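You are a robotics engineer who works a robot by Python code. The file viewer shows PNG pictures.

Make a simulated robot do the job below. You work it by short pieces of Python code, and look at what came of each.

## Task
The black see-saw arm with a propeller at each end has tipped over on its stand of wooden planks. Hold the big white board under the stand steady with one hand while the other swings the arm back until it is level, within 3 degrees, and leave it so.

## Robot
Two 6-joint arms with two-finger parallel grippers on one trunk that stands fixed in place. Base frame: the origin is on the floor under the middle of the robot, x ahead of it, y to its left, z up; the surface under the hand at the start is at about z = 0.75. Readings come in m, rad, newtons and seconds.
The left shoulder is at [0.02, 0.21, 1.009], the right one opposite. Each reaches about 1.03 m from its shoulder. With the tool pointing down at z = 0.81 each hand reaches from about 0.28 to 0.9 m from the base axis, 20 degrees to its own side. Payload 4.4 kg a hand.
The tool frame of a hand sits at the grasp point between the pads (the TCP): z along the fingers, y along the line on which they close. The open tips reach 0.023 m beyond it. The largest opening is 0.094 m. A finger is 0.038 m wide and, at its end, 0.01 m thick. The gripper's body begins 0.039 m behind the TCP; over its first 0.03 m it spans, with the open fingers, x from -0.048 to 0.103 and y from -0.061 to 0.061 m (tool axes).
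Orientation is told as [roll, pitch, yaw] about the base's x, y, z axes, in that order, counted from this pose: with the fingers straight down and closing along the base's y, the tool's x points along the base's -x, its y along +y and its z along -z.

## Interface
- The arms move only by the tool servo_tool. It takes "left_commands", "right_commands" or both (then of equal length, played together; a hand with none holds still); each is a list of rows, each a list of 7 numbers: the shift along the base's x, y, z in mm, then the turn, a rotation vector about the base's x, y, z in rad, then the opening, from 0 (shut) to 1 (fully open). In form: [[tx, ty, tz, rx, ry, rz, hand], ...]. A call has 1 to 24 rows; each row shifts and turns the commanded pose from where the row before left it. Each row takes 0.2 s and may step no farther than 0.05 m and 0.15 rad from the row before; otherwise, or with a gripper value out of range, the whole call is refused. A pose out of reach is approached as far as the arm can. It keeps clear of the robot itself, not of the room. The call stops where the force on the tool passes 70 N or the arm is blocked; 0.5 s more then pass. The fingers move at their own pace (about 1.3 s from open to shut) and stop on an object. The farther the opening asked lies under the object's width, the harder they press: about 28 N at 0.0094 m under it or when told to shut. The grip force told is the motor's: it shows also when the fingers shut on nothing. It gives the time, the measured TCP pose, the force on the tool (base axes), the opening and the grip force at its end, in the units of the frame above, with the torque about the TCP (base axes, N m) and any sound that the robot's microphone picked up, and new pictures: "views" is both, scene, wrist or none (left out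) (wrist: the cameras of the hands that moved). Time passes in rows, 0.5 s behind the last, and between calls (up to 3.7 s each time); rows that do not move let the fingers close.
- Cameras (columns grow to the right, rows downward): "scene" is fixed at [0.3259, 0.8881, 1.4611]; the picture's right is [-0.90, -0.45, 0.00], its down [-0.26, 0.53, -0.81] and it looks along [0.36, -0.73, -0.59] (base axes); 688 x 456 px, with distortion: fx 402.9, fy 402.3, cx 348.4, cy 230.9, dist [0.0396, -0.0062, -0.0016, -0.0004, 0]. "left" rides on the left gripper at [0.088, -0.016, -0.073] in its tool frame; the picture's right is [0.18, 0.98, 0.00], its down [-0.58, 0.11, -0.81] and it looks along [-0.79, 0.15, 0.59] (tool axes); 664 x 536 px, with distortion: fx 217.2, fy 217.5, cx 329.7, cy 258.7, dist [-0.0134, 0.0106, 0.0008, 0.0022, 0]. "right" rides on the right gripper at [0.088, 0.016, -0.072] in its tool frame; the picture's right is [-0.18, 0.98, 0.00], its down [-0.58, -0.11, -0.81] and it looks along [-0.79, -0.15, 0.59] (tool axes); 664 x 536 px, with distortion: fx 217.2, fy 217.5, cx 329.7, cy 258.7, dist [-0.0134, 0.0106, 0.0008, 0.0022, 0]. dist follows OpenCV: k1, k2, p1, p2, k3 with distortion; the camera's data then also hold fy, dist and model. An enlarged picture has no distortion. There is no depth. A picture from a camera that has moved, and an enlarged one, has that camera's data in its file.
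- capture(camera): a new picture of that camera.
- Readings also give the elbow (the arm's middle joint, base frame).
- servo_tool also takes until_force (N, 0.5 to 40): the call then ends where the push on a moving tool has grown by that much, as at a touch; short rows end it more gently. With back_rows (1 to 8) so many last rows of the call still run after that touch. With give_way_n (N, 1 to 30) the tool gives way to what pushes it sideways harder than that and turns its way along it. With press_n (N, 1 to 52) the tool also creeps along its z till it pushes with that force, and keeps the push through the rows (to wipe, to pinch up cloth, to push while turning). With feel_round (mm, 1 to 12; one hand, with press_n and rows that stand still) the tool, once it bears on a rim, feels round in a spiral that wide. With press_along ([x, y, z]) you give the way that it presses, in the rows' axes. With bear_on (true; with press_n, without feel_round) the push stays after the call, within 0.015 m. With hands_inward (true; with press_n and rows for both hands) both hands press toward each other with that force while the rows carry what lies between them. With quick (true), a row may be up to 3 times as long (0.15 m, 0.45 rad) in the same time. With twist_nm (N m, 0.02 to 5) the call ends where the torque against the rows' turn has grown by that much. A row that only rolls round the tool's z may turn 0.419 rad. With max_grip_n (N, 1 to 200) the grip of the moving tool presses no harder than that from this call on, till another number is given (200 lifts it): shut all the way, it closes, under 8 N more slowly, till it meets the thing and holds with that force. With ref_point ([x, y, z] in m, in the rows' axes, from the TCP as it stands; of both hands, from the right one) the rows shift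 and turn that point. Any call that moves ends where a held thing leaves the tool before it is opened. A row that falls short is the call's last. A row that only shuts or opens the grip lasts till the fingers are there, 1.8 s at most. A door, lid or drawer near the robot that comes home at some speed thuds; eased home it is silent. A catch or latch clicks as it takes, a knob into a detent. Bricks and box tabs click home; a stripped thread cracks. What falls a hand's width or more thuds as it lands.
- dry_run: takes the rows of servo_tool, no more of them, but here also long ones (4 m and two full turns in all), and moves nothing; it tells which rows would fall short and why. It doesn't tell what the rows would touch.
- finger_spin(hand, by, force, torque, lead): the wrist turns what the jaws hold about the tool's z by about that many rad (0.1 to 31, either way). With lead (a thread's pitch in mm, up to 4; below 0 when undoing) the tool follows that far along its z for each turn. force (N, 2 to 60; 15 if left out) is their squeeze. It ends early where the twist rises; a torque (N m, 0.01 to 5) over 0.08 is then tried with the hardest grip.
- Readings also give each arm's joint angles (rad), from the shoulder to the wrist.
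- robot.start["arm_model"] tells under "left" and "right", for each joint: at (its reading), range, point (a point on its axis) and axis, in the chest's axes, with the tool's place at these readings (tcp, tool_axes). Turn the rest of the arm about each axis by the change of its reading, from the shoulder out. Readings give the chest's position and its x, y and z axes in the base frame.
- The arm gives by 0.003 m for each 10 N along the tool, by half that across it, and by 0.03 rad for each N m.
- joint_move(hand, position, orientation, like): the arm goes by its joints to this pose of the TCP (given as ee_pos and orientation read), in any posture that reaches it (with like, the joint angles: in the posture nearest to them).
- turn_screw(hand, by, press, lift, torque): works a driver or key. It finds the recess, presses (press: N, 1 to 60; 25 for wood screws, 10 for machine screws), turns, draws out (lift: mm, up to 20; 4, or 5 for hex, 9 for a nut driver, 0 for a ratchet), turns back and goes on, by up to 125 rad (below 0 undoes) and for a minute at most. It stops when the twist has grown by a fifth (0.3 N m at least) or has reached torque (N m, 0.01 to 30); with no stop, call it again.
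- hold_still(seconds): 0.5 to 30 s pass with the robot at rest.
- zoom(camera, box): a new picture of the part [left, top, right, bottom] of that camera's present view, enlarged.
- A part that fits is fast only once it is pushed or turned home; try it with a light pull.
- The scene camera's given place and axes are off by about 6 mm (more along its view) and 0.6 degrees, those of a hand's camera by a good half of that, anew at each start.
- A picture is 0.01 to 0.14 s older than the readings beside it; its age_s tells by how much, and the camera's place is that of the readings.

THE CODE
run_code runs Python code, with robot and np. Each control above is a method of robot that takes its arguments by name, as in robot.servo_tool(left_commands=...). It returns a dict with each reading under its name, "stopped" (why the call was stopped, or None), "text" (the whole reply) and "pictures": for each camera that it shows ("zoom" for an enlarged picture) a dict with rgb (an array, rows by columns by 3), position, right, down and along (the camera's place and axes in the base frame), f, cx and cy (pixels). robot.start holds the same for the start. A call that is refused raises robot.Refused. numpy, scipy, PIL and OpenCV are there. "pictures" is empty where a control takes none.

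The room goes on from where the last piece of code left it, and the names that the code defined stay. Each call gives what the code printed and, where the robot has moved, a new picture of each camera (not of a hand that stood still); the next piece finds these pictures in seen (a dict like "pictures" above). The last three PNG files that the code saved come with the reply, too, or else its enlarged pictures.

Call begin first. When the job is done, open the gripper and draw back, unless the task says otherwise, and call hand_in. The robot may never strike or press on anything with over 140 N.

Request:
begin()

```text
The code runs in /workdir/runs/start0.
t: 0.0
left_ee_pos: [0.5745, 0.2871, 1.2209]
left_orientation: [0.001, 0.0, 0.0]
left_ft_force: [0.5, 0.1, -0.3]
left_moment: [0.0, 0.03, -0.03]
left_gripper_width: 0.0941
left_grip_force: 0.1
left_joint angles: [-0.229, 0.307, 0.0, 1.546, -0.346, 1.382, 0.311]
left_elbow: [0.1937, 0.3218, 1.427]
right_ee_pos: [0.5826, -0.3172, 1.1653]
right_orientation: [0.0, 0.001, 0.0]
right_ft_force: [0.2, -0.2, 0.8]
right_moment: [0.01, -0.02, 0.0]
right_gripper_width: 0.0939
right_grip_force: 0.0
right_joint angles: [-0.141, 0.332, 0.0, 1.628, -0.365, 1.253, 0.269]
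right_elbow: [0.2097, -0.3316, 1.4188]
chest position: [-0.0003, 0.0001, 1.0081]
chest axes: [[1.0, 0.0, 0.0], [0.0, 1.0, 0.0], [0.0, 0.0, 1.0]]
at 0 s; pictures: scene, right, left
```

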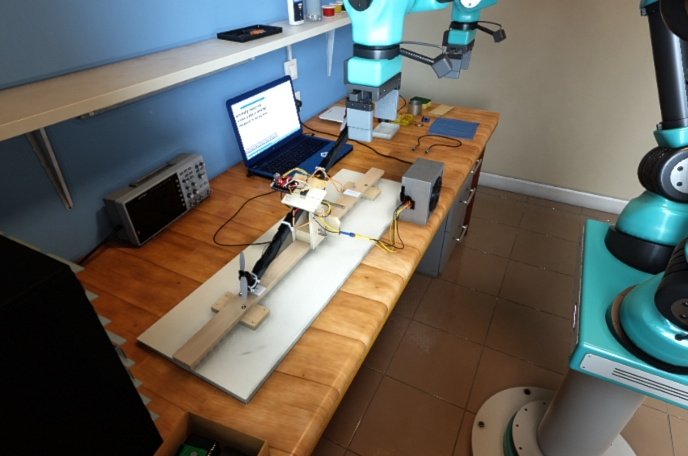

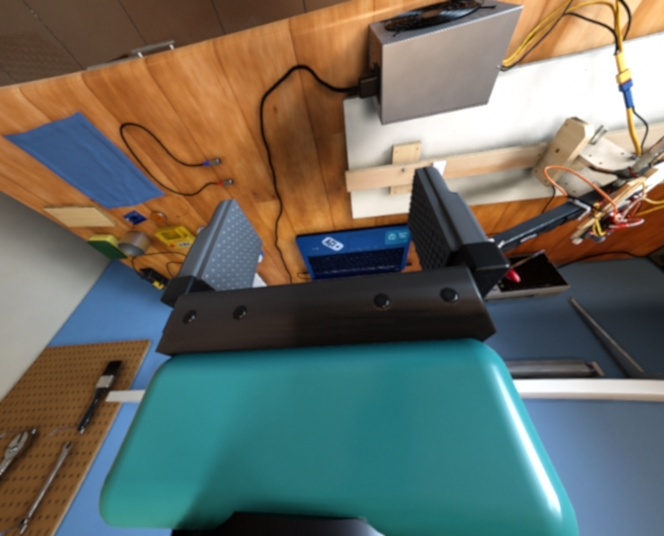

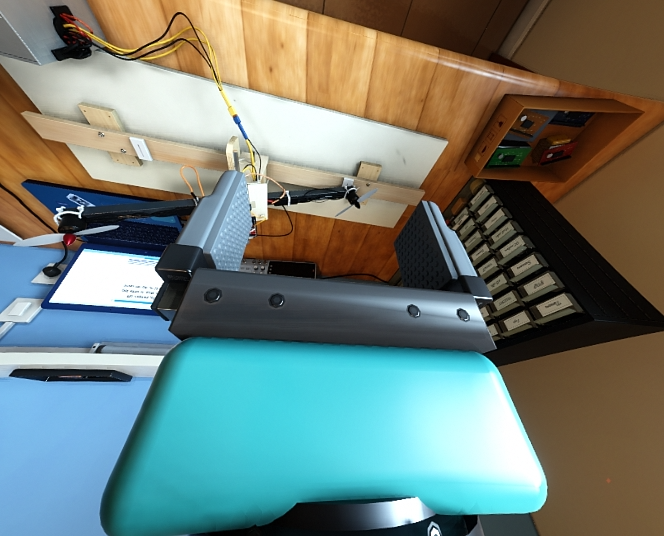

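```python
from PIL import Image
import json
print(robot.start.keys())
print(json.dumps(robot.start['arm_model'], default=lambda o: np.array(o).tolist())[:3000])
for k,p in robot.start['pictures'].items():
    print(k,{a:(np.round(b,4).tolist() if a!='rgb' and not isinstance(b,str) else (b if isinstance(b,str) else b.shape)) for a,b in p.items()})
z=robot.zoom(camera='scene',box=[200,110,420,330])
Image.fromarray(z['pictures']['zoom']['rgb']).save('z1.png')
print(z['pictures']['zoom']['rgb'].shape)
z2=robot.zoom(camera='scene',box=[120,220,340,420])
Image.fromarray(z2['pictures']['zoom']['rgb']).save('z2.png')
z3=robot.zoom(camera='left',box=[0,60,440,300])
Image.fromarray(z3['pictures']['zoom']['rgb']).save('z3.png')
```

```text
dict_keys(['stopped', 'text', 't', 'left_ee_pos', 'left_orientation', 'left_ft_force', 'left_moment', 'left_gripper_width', 'left_grip_force', 'left_joint angles', 'left_elbow', 'right_ee_pos', 'right_orientation', 'right_ft_force', 'right_moment', 'right_gripper_width', 'right_grip_force', 'right_joint angles', 'right_elbow', 'chest position', 'chest axes', 'pictures', 'arm_model'])
{"left": {"at": [-0.22916, 0.30665, 0.0, 1.54566, -0.34627, 1.383, 0.31032], "range": [[-2.25147, 2.25147], [-1.46608, 2.05949], [0.0, 0.0], [0.03491, 2.56563], [-2.86234, 2.86234], [-2.00713, 2.00713], [-3.00197, 3.00197]], "point": [[0.02, 0.1484, -0.1677], [0.02, 0.2096, 0.0], [0.0612, 0.2464, 0.1289], [0.1955, 0.3198, 0.4212], [0.3175, 0.2952, 0.437], [0.5747, 0.2869, 0.3901], [0.5748, 0.2868, 0.3201]], "axis": [[0.0, 0.3429, 0.9394], [0.2272, 0.9148, -0.3339], [0.0, 0.0, 0.0], [0.2272, 0.9148, -0.3339], [-0.9355, 0.3003, 0.1861], [0.3055, 0.9522, -0.0005], [-0.0004, 0.0006, 1.0]], "slides": [false, false, false, false, false, false, false], "tcp": [0.5748, 0.2868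, 0.2131], "tool_axes": [[-1.0, 0.0002, -0.0004], [0.0002, 1.0, -0.0006], [0.0004, -0.0006, -1.0]]}, "right": {"at": [-0.14172, 0.33074, 0.0, 1.62909, -0.3653, 1.25402, 0.2693], "range": [[-2.25147, 2.25147], [-1.46608, 2.05949], [0.0, 0.0], [0.03491, 2.56563], [-2.86234, 2.86234], [-2.00713, 2.00713], [-3.00197, 3.00197]], "point": [[0.02, -0.1484, -0.1677], [0.02, -0.2096, 0.0], [0.0651, -0.2491, 0.1268], [0.2087, -0.3314, 0.4122], [0.3327, -0.3124, 0.4116], [0.5822, -0.3168, 0.3332], [0.5822, -0.3168, 0.2632]], "axis": [[0.0, 0.3429, -0.9394], [-0.1412, 0.93, 0.3395], [0.0, 0.0, 0.0], [-0.1412, 0.93, 0.3395], [0.916, 0.2528, -0.3115], [-0.2661, 0.964, 0.0], [0.0001, 0.0, -1.0]], "slides": [false, false, false, false, false, false, false], "tcp": [0.5822, -0.3168, 0.1562], "tool_axes": [[-1.0, -0.0001, -0.0001], [-0.0001, 1.0, 0.0], [0.0001, 0.0, -1.0]]}}
scene {'position': [0.3259, 0.8881, 1.4611], 'right': [-0.8954, -0.4453, 0.0], 'down': [-0.2612, 0.5252, -0.8099], 'along': [0.3607, -0.7252, -0.5866], 'f': 402.9, 'cx': 348.4, 'cy': 230.9, 'fy': 402.3, 'dist': [0.0396, -0.0062, -0.0016, -0.0004, 0.0], 'model': 'radial', 'age_s': 0.056, 'rgb': (456, 688, 3)}
right {'position': [0.4949, -0.3006, 1.2362], 'right': [0.185, 0.9827, -0.0007], 'down': [0.5815, -0.1089, 0.8062], 'along': [0.7922, -0.1496, -0.5917], 'f': 217.2, 'cx': 329.7, 'cy': 258.7, 'fy': 217.5, 'dist': [-0.0134, 0.0106, 0.0008, 0.0022, 0.0], 'model': 'radial', 'age_s': 0.017, 'rgb': (536, 664, 3)}
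left {'position': [0.4871, 0.2712, 1.295], 'right': [-0.183, 0.9832, -0.0011], 'down': [0.5818, 0.1091, 0.806], 'along': [0.7925, 0.1468, -0.592], 'f': 217.2, 'cx': 329.7, 'cy': 258.7, 'fy': 217.5, 'dist': [-0.0134, 0.0106, 0.0008, 0.0022, 0.0], 'model': 'radial', 'age_s': 0.046, 'rgb': (536, 664, 3)}
(452, 688, 3)
at 0 s; pictures: z1.png, z2.png, z3.png
```

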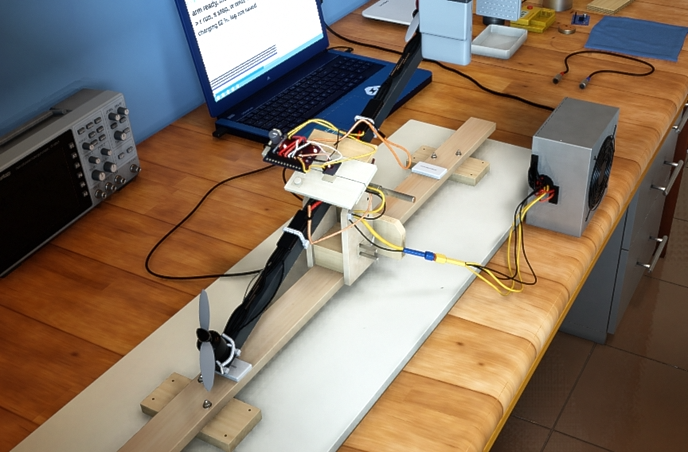

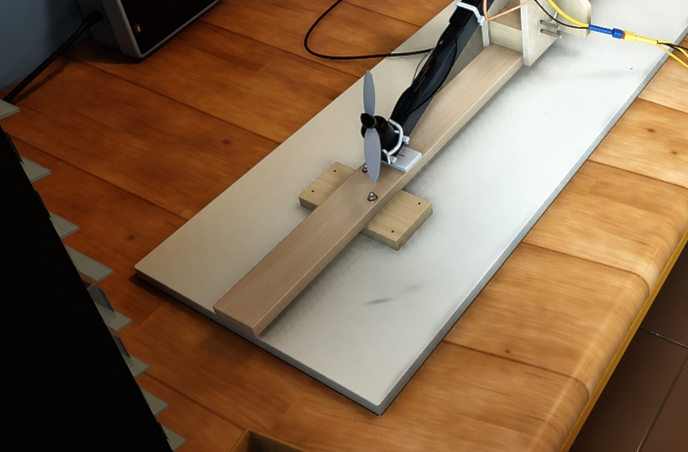

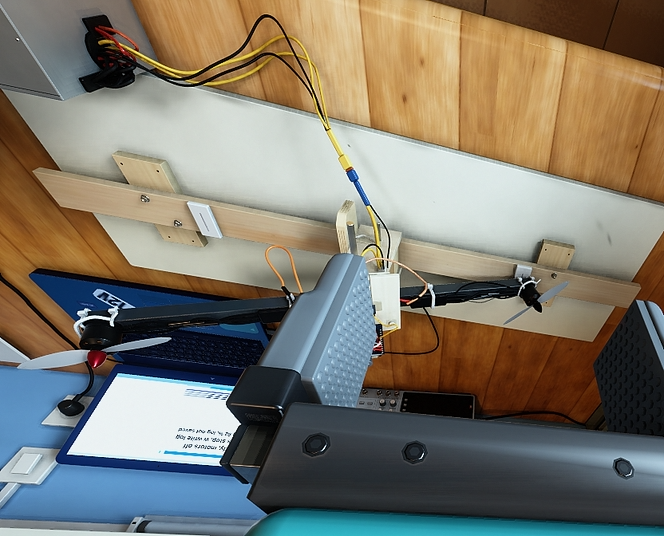

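```python
import cv2
def ray(p,u,v):
    if 'dist' in p and p.get('dist') is not None and np.any(p['dist']):
        K=np.array([[p['f'],0,p['cx']],[0,p.get('fy',p['f']),p['cy']],[0,0,1]])
        x,y=cv2.undistortPoints(np.array([[[u,v]]],float),K,np.array(p['dist'],float))[0,0]
    else:
        x=(u-p['cx'])/p['f']; y=(v-p['cy'])/p.get('fy',p['f'])
    d=x*np.array(p['right'])+y*np.array(p['down'])+np.array(p['along'])
    return np.array(p['position'],float), d/np.linalg.norm(d)
def onz(p,u,v,z):
    o,d=ray(p,u,v); return o+d*(z-o[2])/d[2]
def tri(*obs):
    A=np.zeros((3,3));b=np.zeros(3);R=[]
    for p,u,v in obs:
        o,d=ray(p,u,v);M=np.eye(3)-np.outer(d,d);A+=M;b+=M@o;R.append((o,M))
    X=np.linalg.solve(A,b)
    return X,[round(float(np.linalg.norm(M@(X-o))),4) for o,M in R]
def proj(p,X):
    X=np.atleast_2d(X)-np.array(p['position'])
    c=np.stack([X@np.array(p['right']),X@np.array(p['down']),X@np.array(p['along'])],1)
    K=np.array([[p['f'],0,p['cx']],[0,p.get('fy',p['f']),p['cy']],[0,0,1]])
    d=np.array(p['dist'],float) if p.get('dist') is not None else np.zeros(5)
    return cv2.projectPoints(c,np.zeros(3),np.zeros(3),K,d)[0][:,0]
def zoom(cam,box,name=None):
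    p=robot.zoom(camera=cam,box=box)['pictures']['zoom']
    if name: Image.fromarray(p['rgb']).save(name)
    return p
Z1=z['pictures']['zoom'];Z2=z2['pictures']['zoom'];Z3=z3['pictures']['zoom']
print({k:v for k,v in Z1.items() if k!='rgb'})
S0=robot.start['pictures']
print('board corners scene', onz(Z2,135,267,0.765),onz(Z2,380,406,0.765),onz(Z1,411,120,0.765))
print('corner', tri((Z2,135,267),(Z3,590,340)), tri((Z2,380,406),(S0['left'],448,140)))
print('bolt', tri((Z2,372,197),(Z3,554,275)))
print('bolt R', tri((Z1,459,152),(Z3,145,198)),tri((Z1,434,155),(Z3,177,222)))
print('prop hub low',tri((Z2,366,119),(Z3,539,308)))
print('plank end',tri((Z1,495,124),(Z3,33,170)))
Z4=zoom('scene',[255,150,365,260],'z1.png')
Z5=zoom('scene',[290,90,400,200],'z2.png')
Z6=zoom('right',[440,80,664,320],'z3.png')
```

```text
{'position': array([0.3259, 0.8881, 1.4611]), 'right': array([-0.8954, -0.4453,  0.    ]), 'down': array([-0.2612,  0.5252, -0.8099]), 'along': array([ 0.3607, -0.7252, -0.5866]), 'f': 830.2, 'cx': 422.3, 'cy': 248.0, 'age_s': 0.056}
board corners scene [0.98258816 0.5794403  0.765     ] [0.68473956 0.59081655 0.765     ] [ 0.94877529 -0.31814527  0.765     ]
corner (array([0.98014434, 0.57959809, 0.76357709]), [0.0028, 0.0028]) (array([0.68152008, 0.59111609, 0.76545405]), [0.0027, 0.0027])
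bolt (array([0.80866529, 0.43268793, 0.80086907]), [0.0024, 0.0024])
bolt R (array([ 0.78203313, -0.16023577,  0.81922569]), [0.0011, 0.0011]) (array([ 0.81513775, -0.14054721,  0.81476144]), [0.0021, 0.0021])
prop hub low (array([0.82446017, 0.40483058, 0.87376969]), [0.0021, 0.0021])
plank end (array([ 0.77411716, -0.28874946,  0.81062273]), [0.0005, 0.0005])
at 0 s; pictures: z1.png, z2.png, z3.png
```

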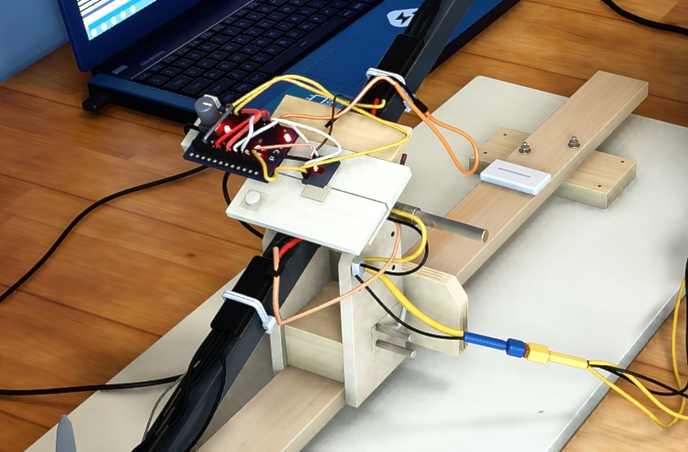

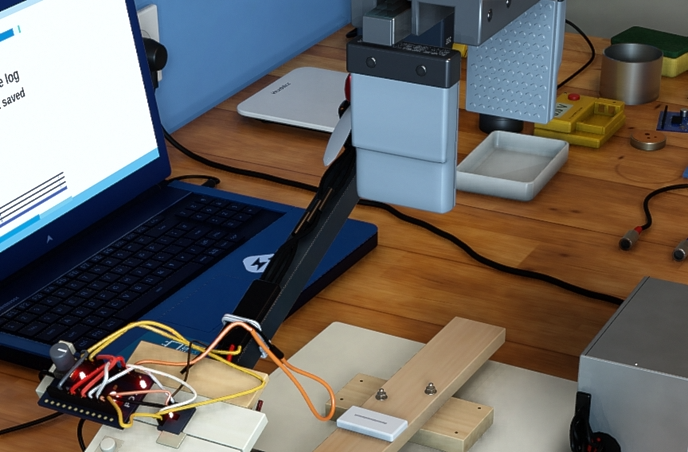

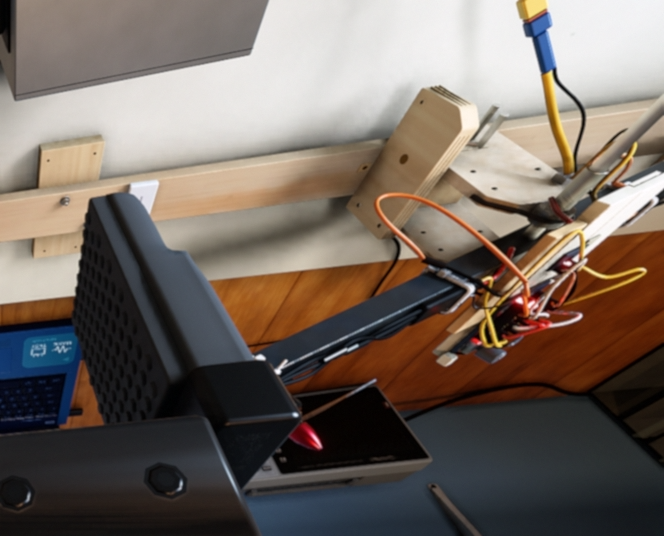

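```python
from scipy.spatial.transform import Rotation as Rot
last=robot.start
def upd(r):
    global last
    last=r; return r
def pose(h): return np.array(last[h+'_ee_pos']), Rot.from_euler('xyz',last[h+'_orientation'])
grip={'left':1.0,'right':1.0}
def rows_to(h,pos,R=None,g=None,step=0.03,rstep=0.1,n=None):
    p,R0=pose(h)
    if R is None: R=R0
    if not isinstance(R,Rot): R=Rot.from_euler('xyz',R)
    d=np.array(pos)-p; rv=(R*R0.inv()).as_rotvec()
    if n is None: n=max(1,int(np.ceil(np.linalg.norm(d)/step)),int(np.ceil(np.linalg.norm(rv)/rstep)))
    if g is None: g=grip[h]
    return [[*(d/n*1000).tolist(),*(rv/n).tolist(),g] for _ in range(n)]
def show(r,hs=('left','right')):
    print('t',r['t'],'stopped',r['stopped'])
    for h in hs:
        if h+'_ee_pos' in r: print(h,r[h+'_ee_pos'],r[h+'_orientation'],'F',r[h+'_ft_force'],'M',r[h+'_moment'],'w',r[h+'_gripper_width'],r[h+'_grip_force'],'elbow',r[h+'_elbow'])
    for l in r['text'].split('\n'):
        if 'sound' in l.lower() or 'heard' in l.lower(): print(l)
def move(h,pos,R=None,g=None,step=0.03,rstep=0.1,views='none',**kw):
    rows=rows_to(h,pos,R,g,step,rstep)
    if g is not None: grip[h]=g
    for i in range(0,len(rows),24):
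        r=robot.servo_tool(**{h+'_commands':rows[i:i+24]},views=views,**kw)
        merged=dict(last); merged.update(r); upd(merged)
        if r['stopped']: break
    show(r,(h,)); return r
print(robot.dry_run(left_commands=rows_to('left',[0.58,0.30,1.06],[0,-0.45,0]))['text'])
print(robot.dry_run(right_commands=rows_to('right',[0.60,-0.08,1.14],[0,-0.45,0]))['text'])
r=move('left',[0.58,0.30,1.06],[0,-0.45,0])
r=move('right',[0.60,-0.08,1.14],[0,-0.45,0])
print(r['text'])
```

```text
every row is in reach
every row is in reach
t 1.7 stopped None
left [0.5802, 0.2972, 1.0621] [0.0, -0.449, 0.0] F [0.1, 0.4, 0.0] M [-0.03, 0.03, 0.01] w 0.0941 0.0 elbow [0.1818, 0.3513, 1.428]
t 3.8 stopped None
right [0.6004, -0.0796, 1.1401] [0.0, -0.451, -0.001] F [0.9, 1.1, -0.1] M [0.0, -0.01, -0.02] w 0.0939 0.0 elbow [0.2099, -0.2541, 1.4348]
t: 3.8
left_ee_pos: [0.5802, 0.2975, 1.0621]
left_orientation: [0.0, -0.447, 0.0]
left_ft_force: [0.0, -1.1, -0.1]
left_moment: [-0.03, 0.01, 0.01]
left_gripper_width: 0.0941
left_grip_force: 0.0
left_joint angles: [-0.066, 0.265, 0.0, 2.145, -0.911, 0.438, 0.77]
left_elbow: [0.1818, 0.3513, 1.428]
right_ee_pos: [0.6004, -0.0796, 1.1401]
right_orientation: [0.0, -0.451, -0.001]
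right_ft_force: [0.9, 1.1, -0.1]
right_moment: [0.0, -0.01, -0.02]
right_gripper_width: 0.0939
right_grip_force: 0.0
right_joint angles: [-0.503, 0.391, 0.0, 1.948, -0.826, 0.716, 1.04]
right_elbow: [0.2099, -0.2541, 1.4348]
right joints allow a turn about the tool's z of: [1.92, -4.014]
chest position: [-0.0002, 0.0002, 1.0081]
chest axes: [[1.0, -0.0001, -0.0001], [0.0001, 1.0, -0.0001], [0.0001, 0.0001, 1.0]]
at 4 s; pictures: scene, right, left
```

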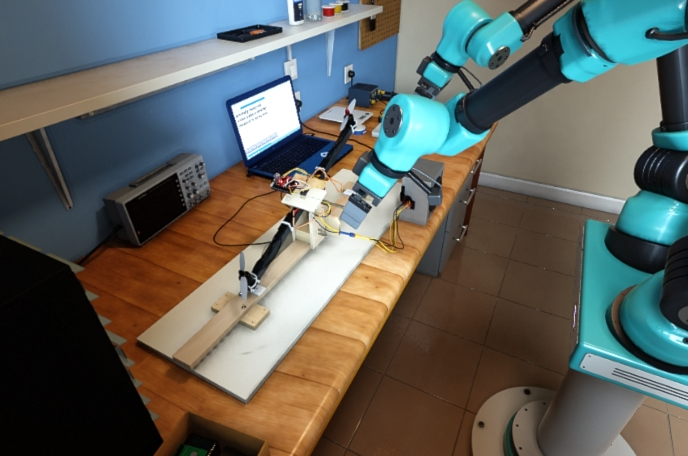

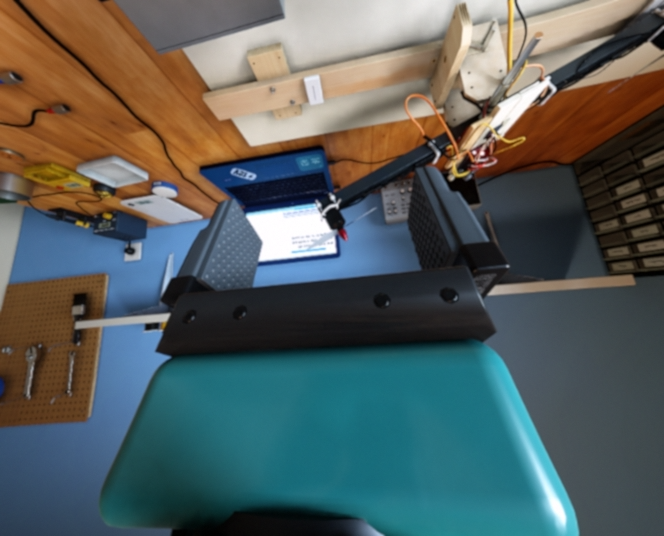

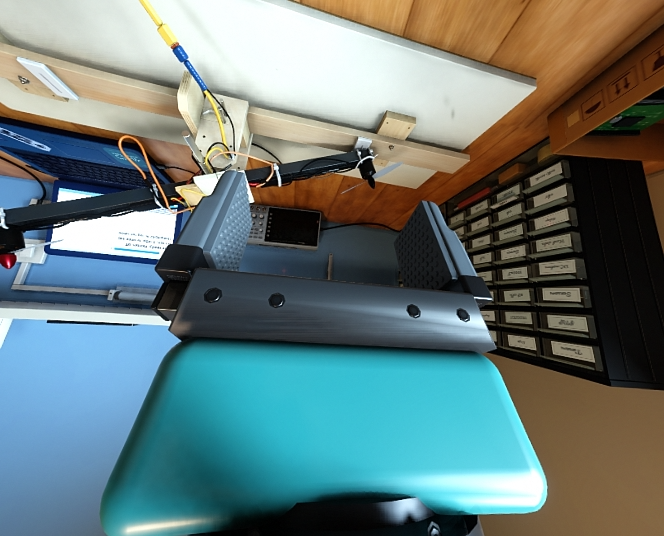

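```python
A_s=zoom('scene',[280,85,400,215],'z1.png')
A_r=zoom('right',[290,60,550,270],'z2.png')
A_l=zoom('left',[0,70,280,290],'z3.png')
```

```text
at 4 s; pictures: z1.png, z2.png, z3.png
```

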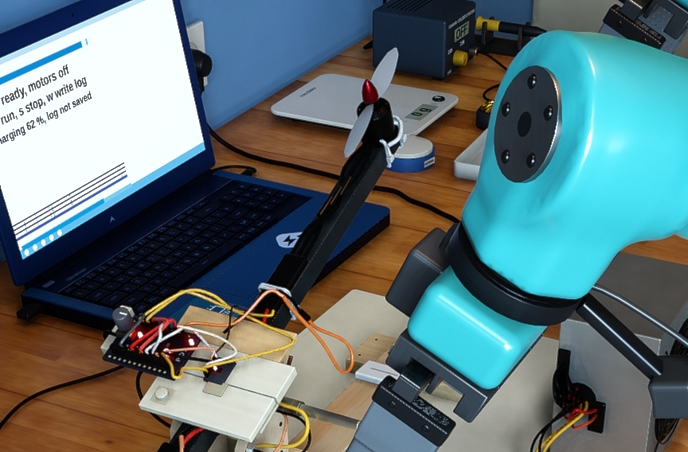

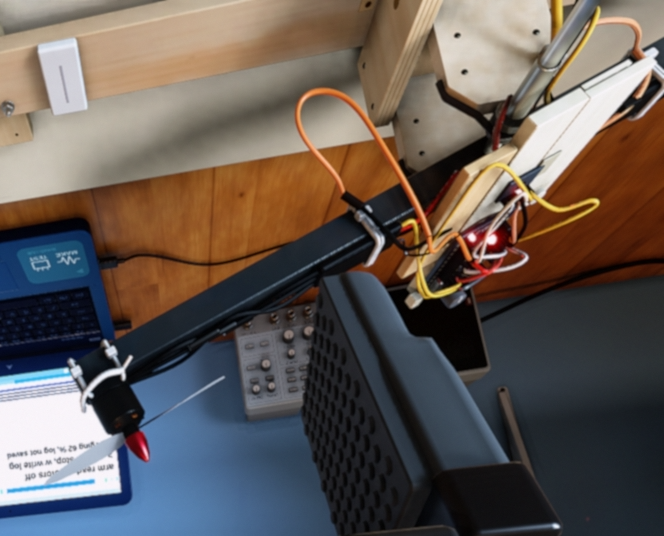

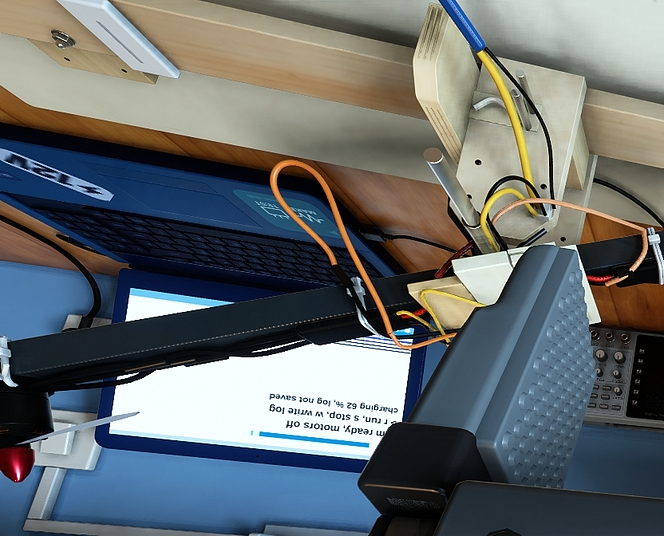

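```python
print('spinner',tri((A_s,367,80),(A_r,147,461),(A_l,17,482)))
print('axle end',tri((Z4,485,236),(A_l,433,155)))
print('prop inner',tri((A_s,346,156),(A_r,224,378),(A_l,138,413)))
print('prop outer',tri((A_s,395,47),(A_r,46,484)))
print('orange loop',tri((A_s,345,372),(A_r,316,91),(A_l,286,163)))
print('clamp near',tri((A_s,289,294),(A_r,378,245),(A_l,362,312)))
B_l=zoom('left',[240,110,420,230],'z1.png')
B_r=zoom('right',[440,0,664,170],'z2.png')
B_s=zoom('scene',[220,200,330,310],'z3.png')
```

```text
spinner (array([ 0.81587498, -0.0846034 ,  1.08090664]), [0.0042, 0.0042, 0.0015])
axle end (array([0.70740043, 0.14239194, 0.92185349]), [0.0033, 0.0033])
prop inner (array([ 0.80830877, -0.03366288,  1.03797248]), [0.0046, 0.004, 0.0019])
prop outer (array([ 0.82261262, -0.15094265,  1.0862283 ]), [0.0046, 0.0046])
orange loop (array([0.77302519, 0.03283218, 0.89181686]), [0.0038, 0.0046, 0.0012])
clamp near (array([0.80724167, 0.06451817, 0.96515383]), [0.0044, 0.0001, 0.0043])
at 4 s; pictures: z1.png, z2.png, z3.png
```

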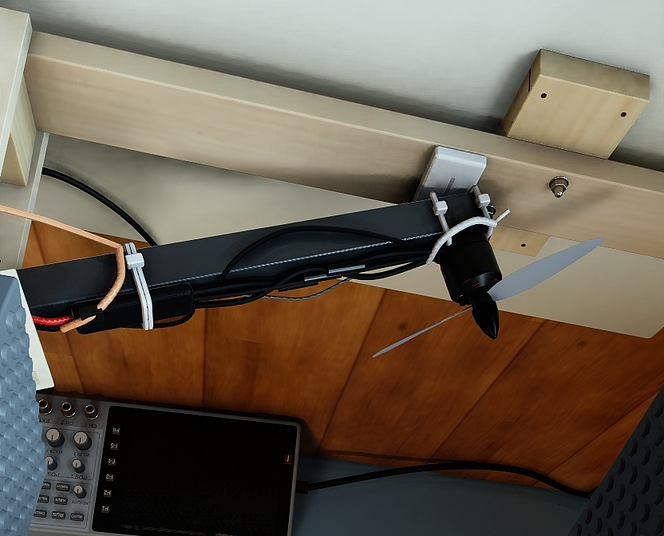

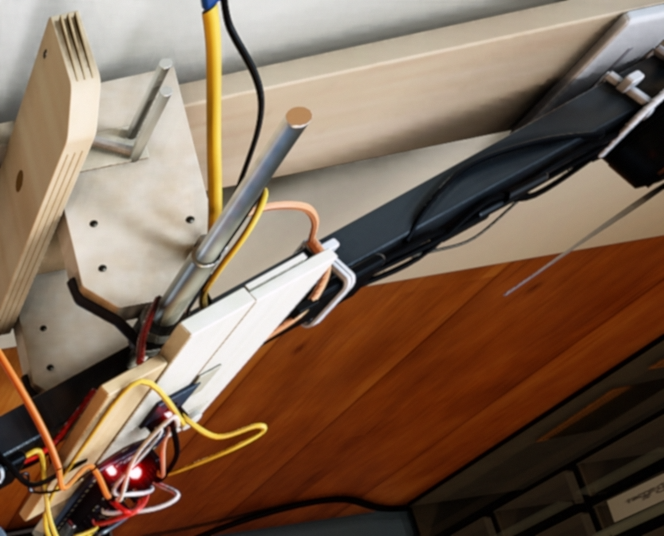

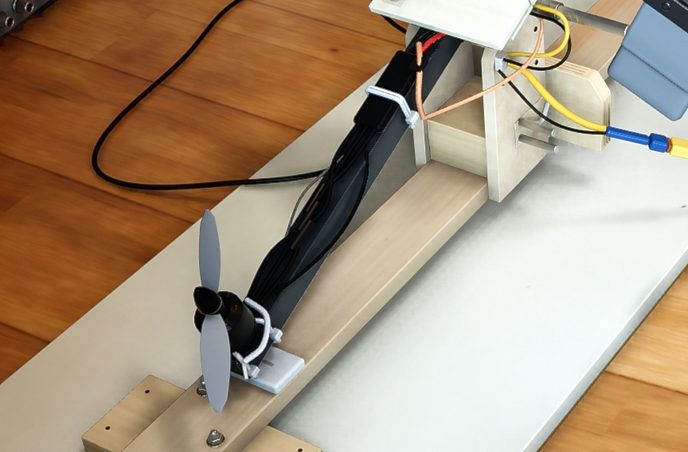

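```python
lo,_=tri((B_l,494,338),(B_s,197,290));print('spinner low',lo,_)
hi,_=tri((A_s,367,80),(A_l,17,482));print('spinner hi',hi,_)
d=hi-lo;print('tilt',np.degrees(np.arctan2(d[2],np.hypot(d[0],d[1]))),'len',np.linalg.norm(d),'yaw',np.degrees(np.arctan2(d[0],d[1])),(hi+lo)/2)
print('axle end',tri((Z4,485,236),(A_l,433,155),(B_r,298,117)),tri((A_l,433,155),(B_r,298,117)))
print('prop low in',tri((B_l,373,357),(B_s,208,210),(B_r,504,295)))
print('prop low out',tri((B_l,601,241),(B_s,219,411)))
print('bolt',tri((B_l,559,184),(B_s,215,437),(Z3,554,275)))
print('block holes',tri((B_l,625,114),(B_s,302,449)))
# closer views with the sharp left camera
print(robot.dry_run(left_commands=rows_to('left',[0.62,0.17,1.03],[0,-0.8,0]))['text'])
print(robot.dry_run(right_commands=rows_to('right',[0.58,-0.28,1.16],[0,-0.45,0]))['text'])
```

```text
spinner low [0.82703628 0.40719775 0.87938295] [0.0021, 0.0021]
spinner hi [ 0.81837447 -0.08754653  1.08240019] [0.0022, 0.0022]
tilt 22.307604751339497 len 0.5348485165997516 yaw -178.9969881979544 [0.82270538 0.15982561 0.98089157]
axle end (array([0.70870523, 0.13922321, 0.91800542]), [0.0047, 0.003, 0.0038]) (array([0.70946341, 0.14070286, 0.91446381]), [0.002, 0.002])
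prop low in (array([0.86518842, 0.3507932 , 0.87698033]), [0.0029, 0.0036, 0.0041])
prop low out (array([0.78974709, 0.44507279, 0.84186223]), [0.0017, 0.0017])
bolt (array([0.80868701, 0.43206347, 0.79974105]), [0.0019, 0.0037, 0.002])
block holes (array([0.74848898, 0.4314941 , 0.81600516]), [0.0056, 0.0056])
every row is in reach
every row is in reach
at 4 s; pictures: scene
```

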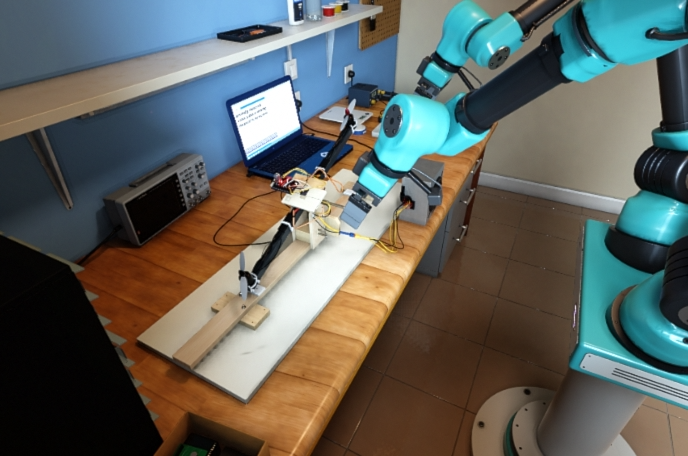

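```python
r=move('right',[0.58,-0.32,1.16],[0,-0.45,0])
r=move('left',[0.66,0.02,1.10],[0,-0.45,0])
C0=robot.capture(camera='left')['pictures']['left']
C_l=zoom('left',[200,40,460,250],'z1.png')
print(last['left_joint angles'])
```

```text
t 6.1 stopped None
right [0.5811, -0.3188, 1.1589] [0.001, -0.454, -0.003] F [-0.2, 0.8, 0.5] M [-0.03, 0.02, -0.02] w 0.0939 0.1 elbow [0.1413, -0.3506, 1.4427]
t 8.6 stopped None
left [0.6618, 0.0226, 1.0996] [0.0, -0.447, 0.001] F [-0.2, -0.5, -1.0] M [0.01, -0.01, -0.01] w 0.0941 0.1 elbow [0.2759, 0.2027, 1.4022]
[-0.51, 0.586, 0.0, 1.77, -0.831, 0.707, 1.058]
at 9 s; pictures: scene, right, left, z1.png
```

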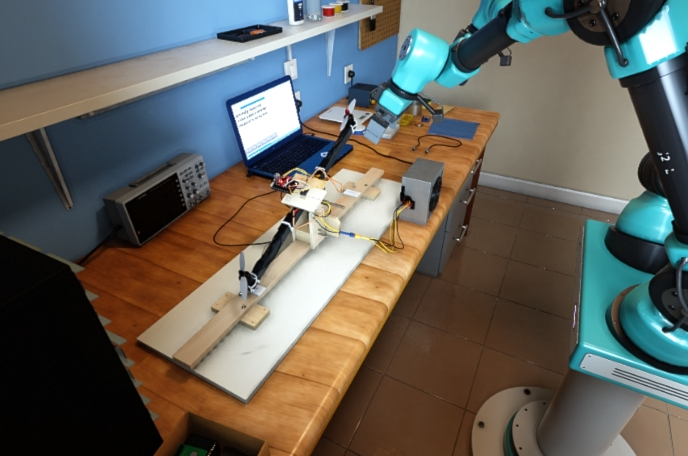

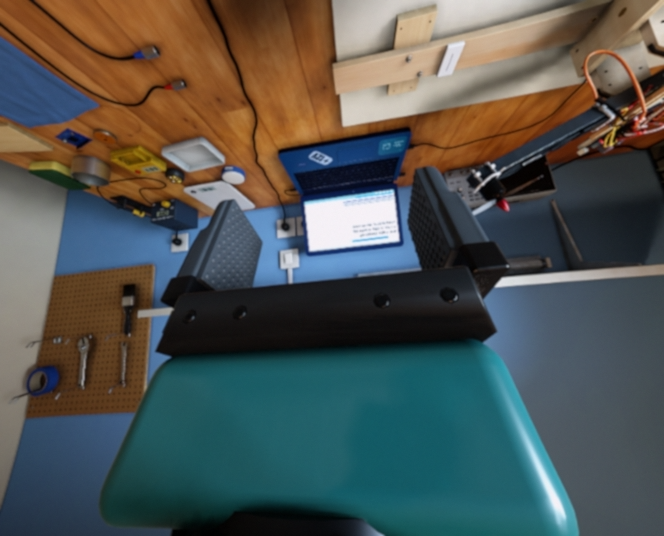

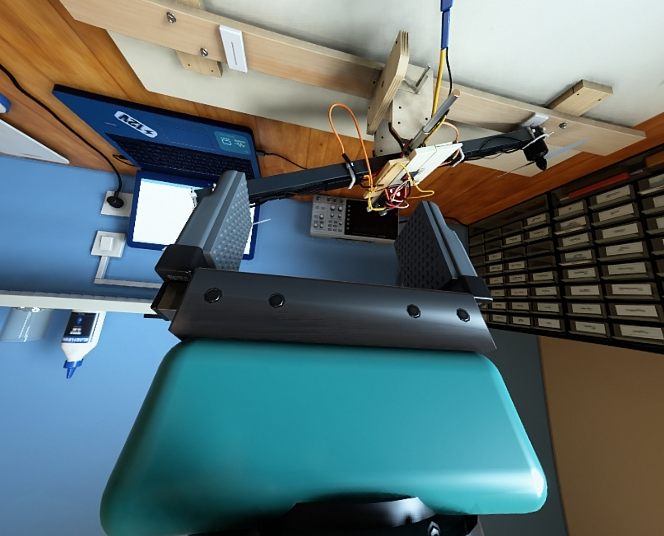

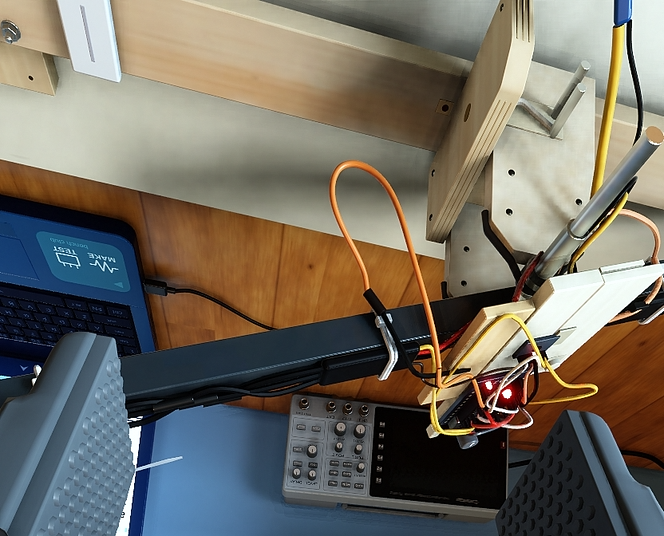

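```python
r=move('left',[0.74,0.0,1.19],[0,-0.15,0])
D0=robot.capture(camera='left')['pictures']['left']
D_l=zoom('left',[200,60,460,270],'z1.png')
print('axle end',tri((A_l,433,155),(C_l,654,135)))
print('prop inner',tri((A_l,138,413),(C_l,182,458)))
print('hole',tri((A_l,478,162),(C_l,510,173),(B_r,93,222)))
```

```text
t 10.0 stopped None
left [0.7382, 0.0001, 1.1892] [-0.001, -0.153, -0.001] F [-0.1, 0.7, -0.4] M [0.03, -0.03, -0.02] w 0.0941 0.0 elbow [0.3492, 0.126, 1.3307]
axle end (array([0.70814763, 0.1421782 , 0.91697258]), [0.0007, 0.0007])
prop inner (array([ 0.80520445, -0.02877594,  1.03735859]), [0.0008, 0.0008])
hole (array([0.78731566, 0.12101542, 0.85765461]), [0.0023, 0.0016, 0.0034])
at 10 s; pictures: scene, left, z1.png
```

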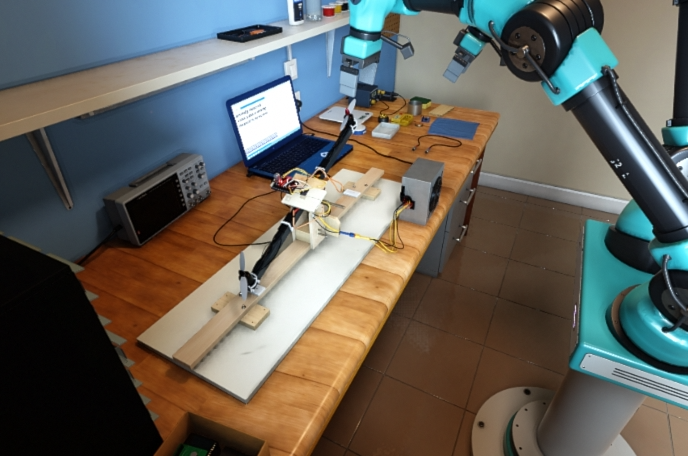

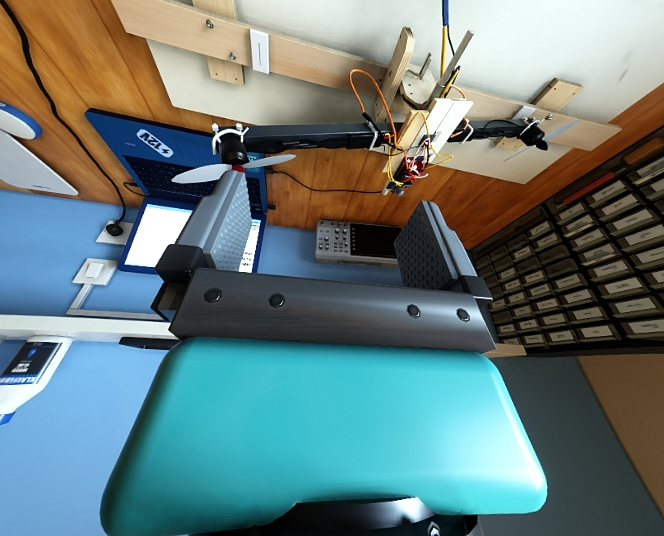

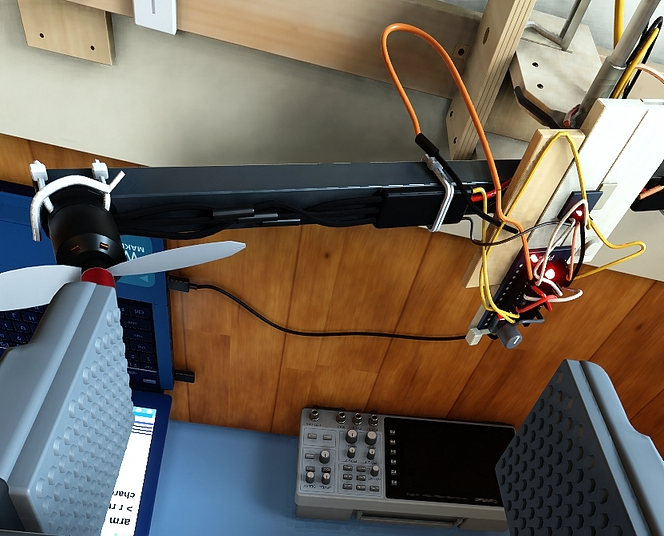

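```python
def line3(obs):
    N=[];c=[]
    for p,a,b in obs:
        o,d1=ray(p,*a);_,d2=ray(p,*b);n=np.cross(d1,d2);n/=np.linalg.norm(n);N.append(n);c.append(n@o)
    N=np.array(N);c=np.array(c)
    out=[]
    for y in (-0.05,0.05):
        xz=np.linalg.lstsq(N[:,[0,2]],c-N[:,1]*y,rcond=None)[0]
        X=np.array([xz[0],y,xz[1]]);out.append(X);print(X.round(4),(N@X-c).round(4))
    d=out[0]-out[1];print('tilt',np.degrees(np.arctan2(d[2],np.hypot(d[0],d[1]))),'yaw',np.degrees(np.arctan2(-d[0],-d[1])))
    return out
e1=line3([(D_l,(130,168),(420,162)),(C_l,(120,357),(370,313)),(A_l,(15,341),(345,286))])
e2=line3([(D_l,(130,199),(380,187)),(C_l,(130,395),(375,343)),(A_l,(20,368),(350,312))])
P=np.array([0.82,0.137,0.918]); yaw=np.radians(-2.0); th=np.radians(22.3)
ax=np.array([np.cos(yaw),np.sin(yaw),0]); uh=np.array([np.sin(yaw),-np.cos(yaw),0])
def frame(th): return uh*np.cos(th)+np.array([0,0,1])*np.sin(th), -uh*np.sin(th)+np.array([0,0,1])*np.cos(th)
def loc(X,th=th):
    u,n=frame(th);d=np.array(X)-P;return np.round([d@u,d@ax,d@n],4)
for nm,o in dict(prop_in=[(A_l,138,413),(C_l,182,458),(D_l,245,245)],loop=[(A_l,286,163),(C_l,352,163),(D_l,398,26)],
    clamp=[(C_l,384,378),(D_l,435,229)],knob=[(C_l,468,442),(D_l,514,341)],axle=[(A_l,433,155),(C_l,654,135)],
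    esc=[(C_l,322,384),(D_l,381,226)],woodcorner=[(C_l,483,307),(D_l,538,129)],tie=[(C_l,370,291),(D_l,420,136)]).items():
    X,e=tri(*o);print(nm,X.round(4),e,loc(X))
print([loc(x) for x in e1+e2],loc(hi),loc(lo))
print('axle',tri((A_l,433,155),(C_l,654,135),(D0,469,32)))
print('bolts',tri((C0,172,18),(D0,210,24),(Z3,145,198)),tri((C0,204,52),(D0,232,56),(Z3,177,222)))
print('board corner',tri((D0,173,106),(Z3,122,253)))
```

```text
[ 0.8035 -0.05    0.988 ] [ 0.0001  0.0011 -0.0012]
[0.8059 0.05   0.9471] [ 0.0001  0.0011 -0.0012]
tilt 22.273943905456143 yaw 1.4100750185880544
[ 0.8059 -0.05    1.0058] [-0.     -0.0003  0.0003]
[0.8077 0.05   0.9644] [ 0.0001  0.0011 -0.0012]
tilt 22.46696269257445 yaw 1.014710703886305
prop_in [ 0.8046 -0.029   1.0373] [0.0012, 0.0005, 0.0009] [ 0.1992 -0.0096  0.0472]
loop [0.7707 0.0336 0.8934] [0.0009, 0.0012, 0.0008] [ 0.0878 -0.0456 -0.0626]
clamp [0.8277 0.0693 0.9664] [0.0007, 0.0007] [0.0807 0.0101 0.0192]
knob [0.8993 0.1507 0.9637] [0.0005, 0.0005] [0.0021 0.0788 0.0485]
axle [0.7081 0.1422 0.917 ] [0.0007, 0.0007] [-0.0016 -0.112  -0.0005]
esc [0.8236 0.0359 0.9784] [0.0007, 0.0007] [0.1163 0.0071 0.0176]
woodcorner [0.7765 0.1047 0.9505] [0.0001, 0.0001] [ 0.0436 -0.0424  0.0172]
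tie [0.7979 0.0521 0.9368] [0.0007, 0.0007] [ 0.0863 -0.0192 -0.0151]
[array([ 0.2   , -0.01  , -0.0063]), array([ 0.0919, -0.011 , -0.0063]), array([ 0.2067, -0.0075,  0.0101]), array([ 0.0985, -0.0092,  0.0098])] [0.2701 0.0062 0.0669] [-0.2647 -0.0024  0.0668]
axle (array([0.70884237, 0.14145928, 0.91616801]), [0.001, 0.0012, 0.0013])
bolts (array([ 0.79472213, -0.17971285,  0.79717642]), [0.0006, 0.0004, 0.0004]) (array([ 0.82631275, -0.15586867,  0.79590393]), [0.001, 0.0007, 0.0008])
board corner (array([ 0.93538699, -0.30650837,  0.76651332]), [0.0103, 0.0103])
at 10 s; pictures: none, as the robot has not moved
```

```python
print('PSU top corners',tri((Z1,532,135),(S0['right'],487,104)),tri((Z1,587,154),(S0['right'],523,6)),tri((Z1,565,97),(S0['right'],382,124)),tri((Z1,619,108),(S0['right'],383,44)))
print('connector',tri((Z1,428,256),(Z3,349,170),(S0['right'],625,82)))
print('cable',tri((Z1,470,263),(Z3,324,122)))
def Rtool(th,slope=0.0):
    u,n=frame(th)
    zt=ax*np.cos(slope)-n*np.sin(slope); xt=u; yt=np.cross(zt,xt)
    M=np.stack([xt,yt,zt],1); M0=np.diag([-1,1,-1.])
    return Rot.from_matrix(M@M0.T)
def pt(s,a,nn,th):
    u,n=frame(th);return P+s*u+a*ax+nn*n
for sl in (0,0.25):
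    R=Rtool(th,sl);X=pt(0.155,-0.10,0.0,th)
    print(sl,X,R.as_euler('xyz'))
    rows=rows_to('right',X,R,n=8)
    rows+=[[*(ax*100).tolist(),0,0,0,1]]
    rows+=[[*((pt(0.155,0,0,0)-pt(0.155,0,0,th))*1000).tolist(),*(Rtool(0,sl)*R.inv()).as_rotvec().tolist(),1]]
    print(robot.dry_run(right_commands=rows)['text'])
```

```text
PSU top corners (array([ 0.64747889, -0.11556032,  0.90033077]), [0.0049, 0.0049]) (array([ 0.56499026, -0.11183726,  0.89342217]), [0.0045, 0.0045]) (array([ 0.64521826, -0.2526631 ,  0.90098118]), [0.0043, 0.0043]) (array([ 0.56127548, -0.25257204,  0.90216405]), [0.0036, 0.0036])
connector (array([0.69523146, 0.1172774 , 0.82211549]), [0.0079, 0.0029, 0.0059])
cable (array([0.64843567, 0.09956335, 0.82140867]), [0.0014, 0.0014])
0 [ 0.71505607 -0.0028302   0.9768157 ] [-1.57079633  0.38920842  1.53588974]
right hand would fall short: row 9, 10 (row 9: joint 4 at its end (1 is at the shoulder); short by 0.049 m and 0.017 rad; another posture of the arm reaches the last pose)
0.25 [ 0.71505607 -0.0028302   0.9768157 ] [-1.32079633  0.38920842  1.53588974]
every row is in reach
at 10 s; pictures: scene
```

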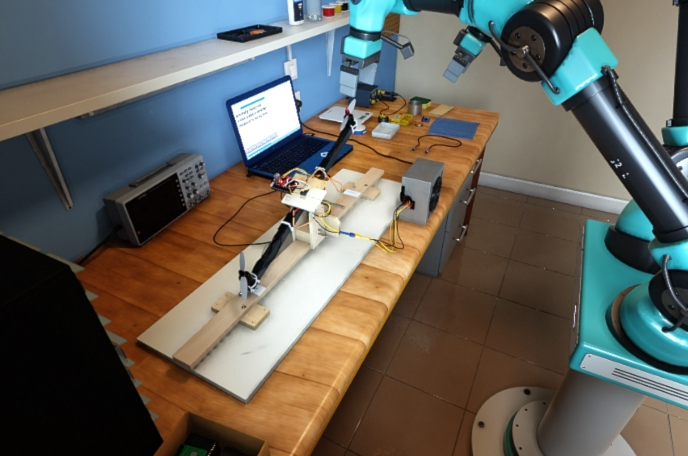

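```python
from scipy.optimize import least_squares
AM=robot.start['arm_model'];CH=np.array([0,0,1.008])
def fk(h,q):
    m=AM[h];R=np.eye(3);t=np.zeros(3);pts=[]
    for i in range(7):
        p=np.array(m['point'][i]);a=np.array(m['axis'][i]);pts.append(R@p+t+CH)
        if np.linalg.norm(a)<0.5: continue
        Ri=Rot.from_rotvec(a/np.linalg.norm(a)*(q[i]-m['at'][i])).as_matrix()
        t=R@(p-Ri@p)+t;R=R@Ri
    return R@np.array(m['tcp'])+t+CH, Rot.from_matrix(R), pts
def ik(h,X,R,q0):
    idx=[0,1,3,4,5,6]
    def f(x):
        q=np.zeros(7);q[idx]=x;p,Rq,_=fk(h,q);return np.r_[p-X,0.3*(Rq*R.inv()).as_rotvec()]
    s=least_squares(f,np.array(q0)[idx]);q=np.zeros(7);q[idx]=s.x;return q,s.cost
print(fk('right',last['right_joint angles'])[0],last['right_ee_pos'])
sl=0.4
def tz(R): return R.apply([0,0,-1.])
R1=Rtool(th,sl);X1=pt(0.16,0,0,th)-tz(R1)*0.11
p0,R0=pose('right');q=np.array(last['right_joint angles'])
for k in np.linspace(0,1,9):
    q,c=ik('right',p0+(X1-p0)*k,Rot.from_rotvec((R1*R0.inv()).as_rotvec()*k)*R0,q);print(q.round(2),round(c,6))
for t_ in np.linspace(th,0,4):
    q,c=ik('right',pt(0.16,0,0,t_),Rtool(t_,sl),q);print('swing',q.round(2),round(c,6),[x.round(3) for x in fk('right',q)[2][3:6]])
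r=move('left',[0.66,0.15,1.19],[0,0,0])
r=move('left',[0.66,0.37,1.05],[0,0,0])
r=move('left',[0.722,0.37,0.88],[0,0,0],g=0.0)
```

```text
[ 0.57971722 -0.31887652  1.15812459] [0.5811, -0.3184, 1.1588]
[-0.13  0.18  0.    1.95 -0.62  0.68  0.47] 0.0
[-0.19  0.23  0.    2.03 -0.93  0.63  0.6 ] 0.0
[-0.23  0.29  0.    2.09 -1.24  0.63  0.73] 0.0
[-0.26  0.37  0.    2.11 -1.52  0.68  0.81] 0.0
[-0.3   0.45  0.    2.11 -1.74  0.75  0.84] 0.0
[-0.32  0.54  0.    2.09 -1.92  0.83  0.81] 0.0
[-0.34  0.63  0.    2.06 -2.08  0.9   0.74] 0.0
[-0.36  0.72  0.    2.01 -2.21  0.96  0.64] 0.0
[-0.37  0.81  0.    1.95 -2.34  1.    0.51] 0.0
swing [-0.27  0.97  0.    1.65 -2.39  0.88  0.43] 0.0 [array([ 0.414, -0.186,  1.262]), array([ 0.505, -0.134,  1.193]), array([0.653, 0.021, 1.042])]
swing [-0.24  0.98  0.    1.66 -2.47  0.84  0.61] 0.0 [array([ 0.42 , -0.197,  1.254]), array([ 0.51 , -0.148,  1.182]), array([0.652, 0.006, 1.026])]
swing [-0.2   0.99  0.    1.66 -2.57  0.8   0.79] 0.0 [array([ 0.426, -0.207,  1.244]), array([ 0.516, -0.16 ,  1.169]), array([ 0.652, -0.007,  1.007])]
swing [-0.17  1.02  0.    1.66 -2.67  0.78  0.97] 0.0 [array([ 0.433, -0.215,  1.231]), array([ 0.522, -0.17 ,  1.155]), array([ 0.651, -0.017,  0.987])]
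t 11.6 stopped None
left [0.6612, 0.1493, 1.1922] [0.002, -0.007, -0.003] F [-0.1, -0.1, 0.2] M [-0.01, -0.03, -0.01] w 0.0941 0.0 elbow [0.2876, 0.2387, 1.3953]
t 13.8 stopped None
left [0.6602, 0.3709, 1.0487] [-0.004, 0.003, 0.003] F [-0.1, 0.3, 0.2] M [0.01, 0.01, -0.02] w 0.0941 0.0 elbow [0.303, 0.3415, 1.357]
t 15.5 stopped None
left [0.7216, 0.3687, 0.8808] [-0.002, -0.002, 0.002] F [-0.4, 1.1, -0.7] M [-0.01, 0.01, -0.03] w 0.0 21.4 elbow [0.3977, 0.341, 1.255]
at 15 s; pictures: scene, left
```

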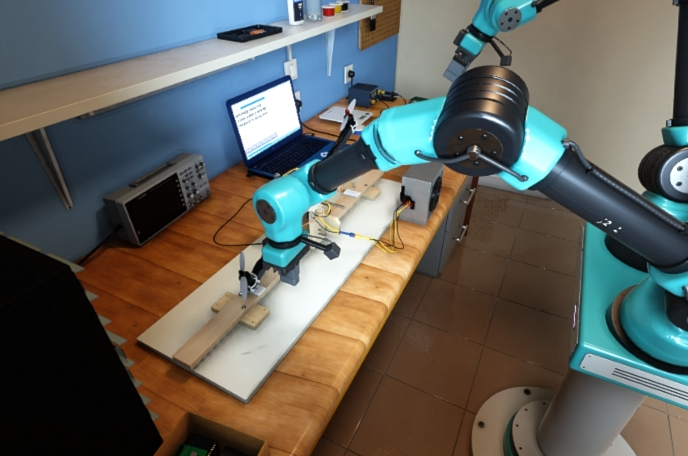

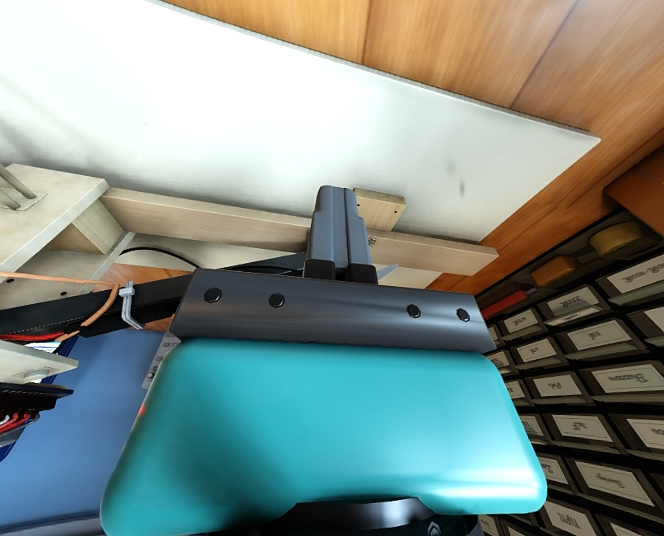

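```python
L=seen['left']
for uv in [(160,1),(362,64),(510,111),(600,140)]: print('edge',onz(L,*uv,0.765).round(4))
print('block',onz(L,357,188,0.765).round(3),onz(L,405,197,0.765).round(3))
r=move('left',[0.718,0.35,0.82],[0,0,0],step=0.02)
# right hand: first to a raised point, turned, then to the stand-off
Xa=X1+np.array([-0.04,0,0.05])
print(robot.dry_run(right_commands=rows_to('right',Xa,R1,g=0.7,n=20))['text'])
r=move('right',Xa,R1,g=0.7,step=0.02,rstep=0.085)
print(r['right_joint angles'])
```

```text
edge [0.6664 0.2624 0.765 ]
edge [0.6695 0.3811 0.765 ]
edge [0.6748 0.4993 0.765 ]
edge [0.6802 0.5891 0.765 ]
block [0.762 0.406 0.765] [0.763 0.458 0.765]
t 16.8 stopped None
left [0.7177, 0.3508, 0.8202] [0.005, 0.002, -0.002] F [1.0, 1.0, -0.2] M [0.0, 0.02, 0.01] w 0.0 21.6 elbow [0.4144, 0.3337, 1.2285]
every row is in reach
t 21.9 stopped None
right [0.6704, 0.0077, 1.0699] [-1.166, 0.395, 1.534] F [-0.4, 0.3, -0.5] M [0.0, 0.03, 0.0] w 0.0659 0.1 elbow [0.3158, -0.1945, 1.3711]
[-0.436, 0.684, 0.0, 2.056, -2.258, 1.012, 0.469]
at 22 s; pictures: scene, right, left
```

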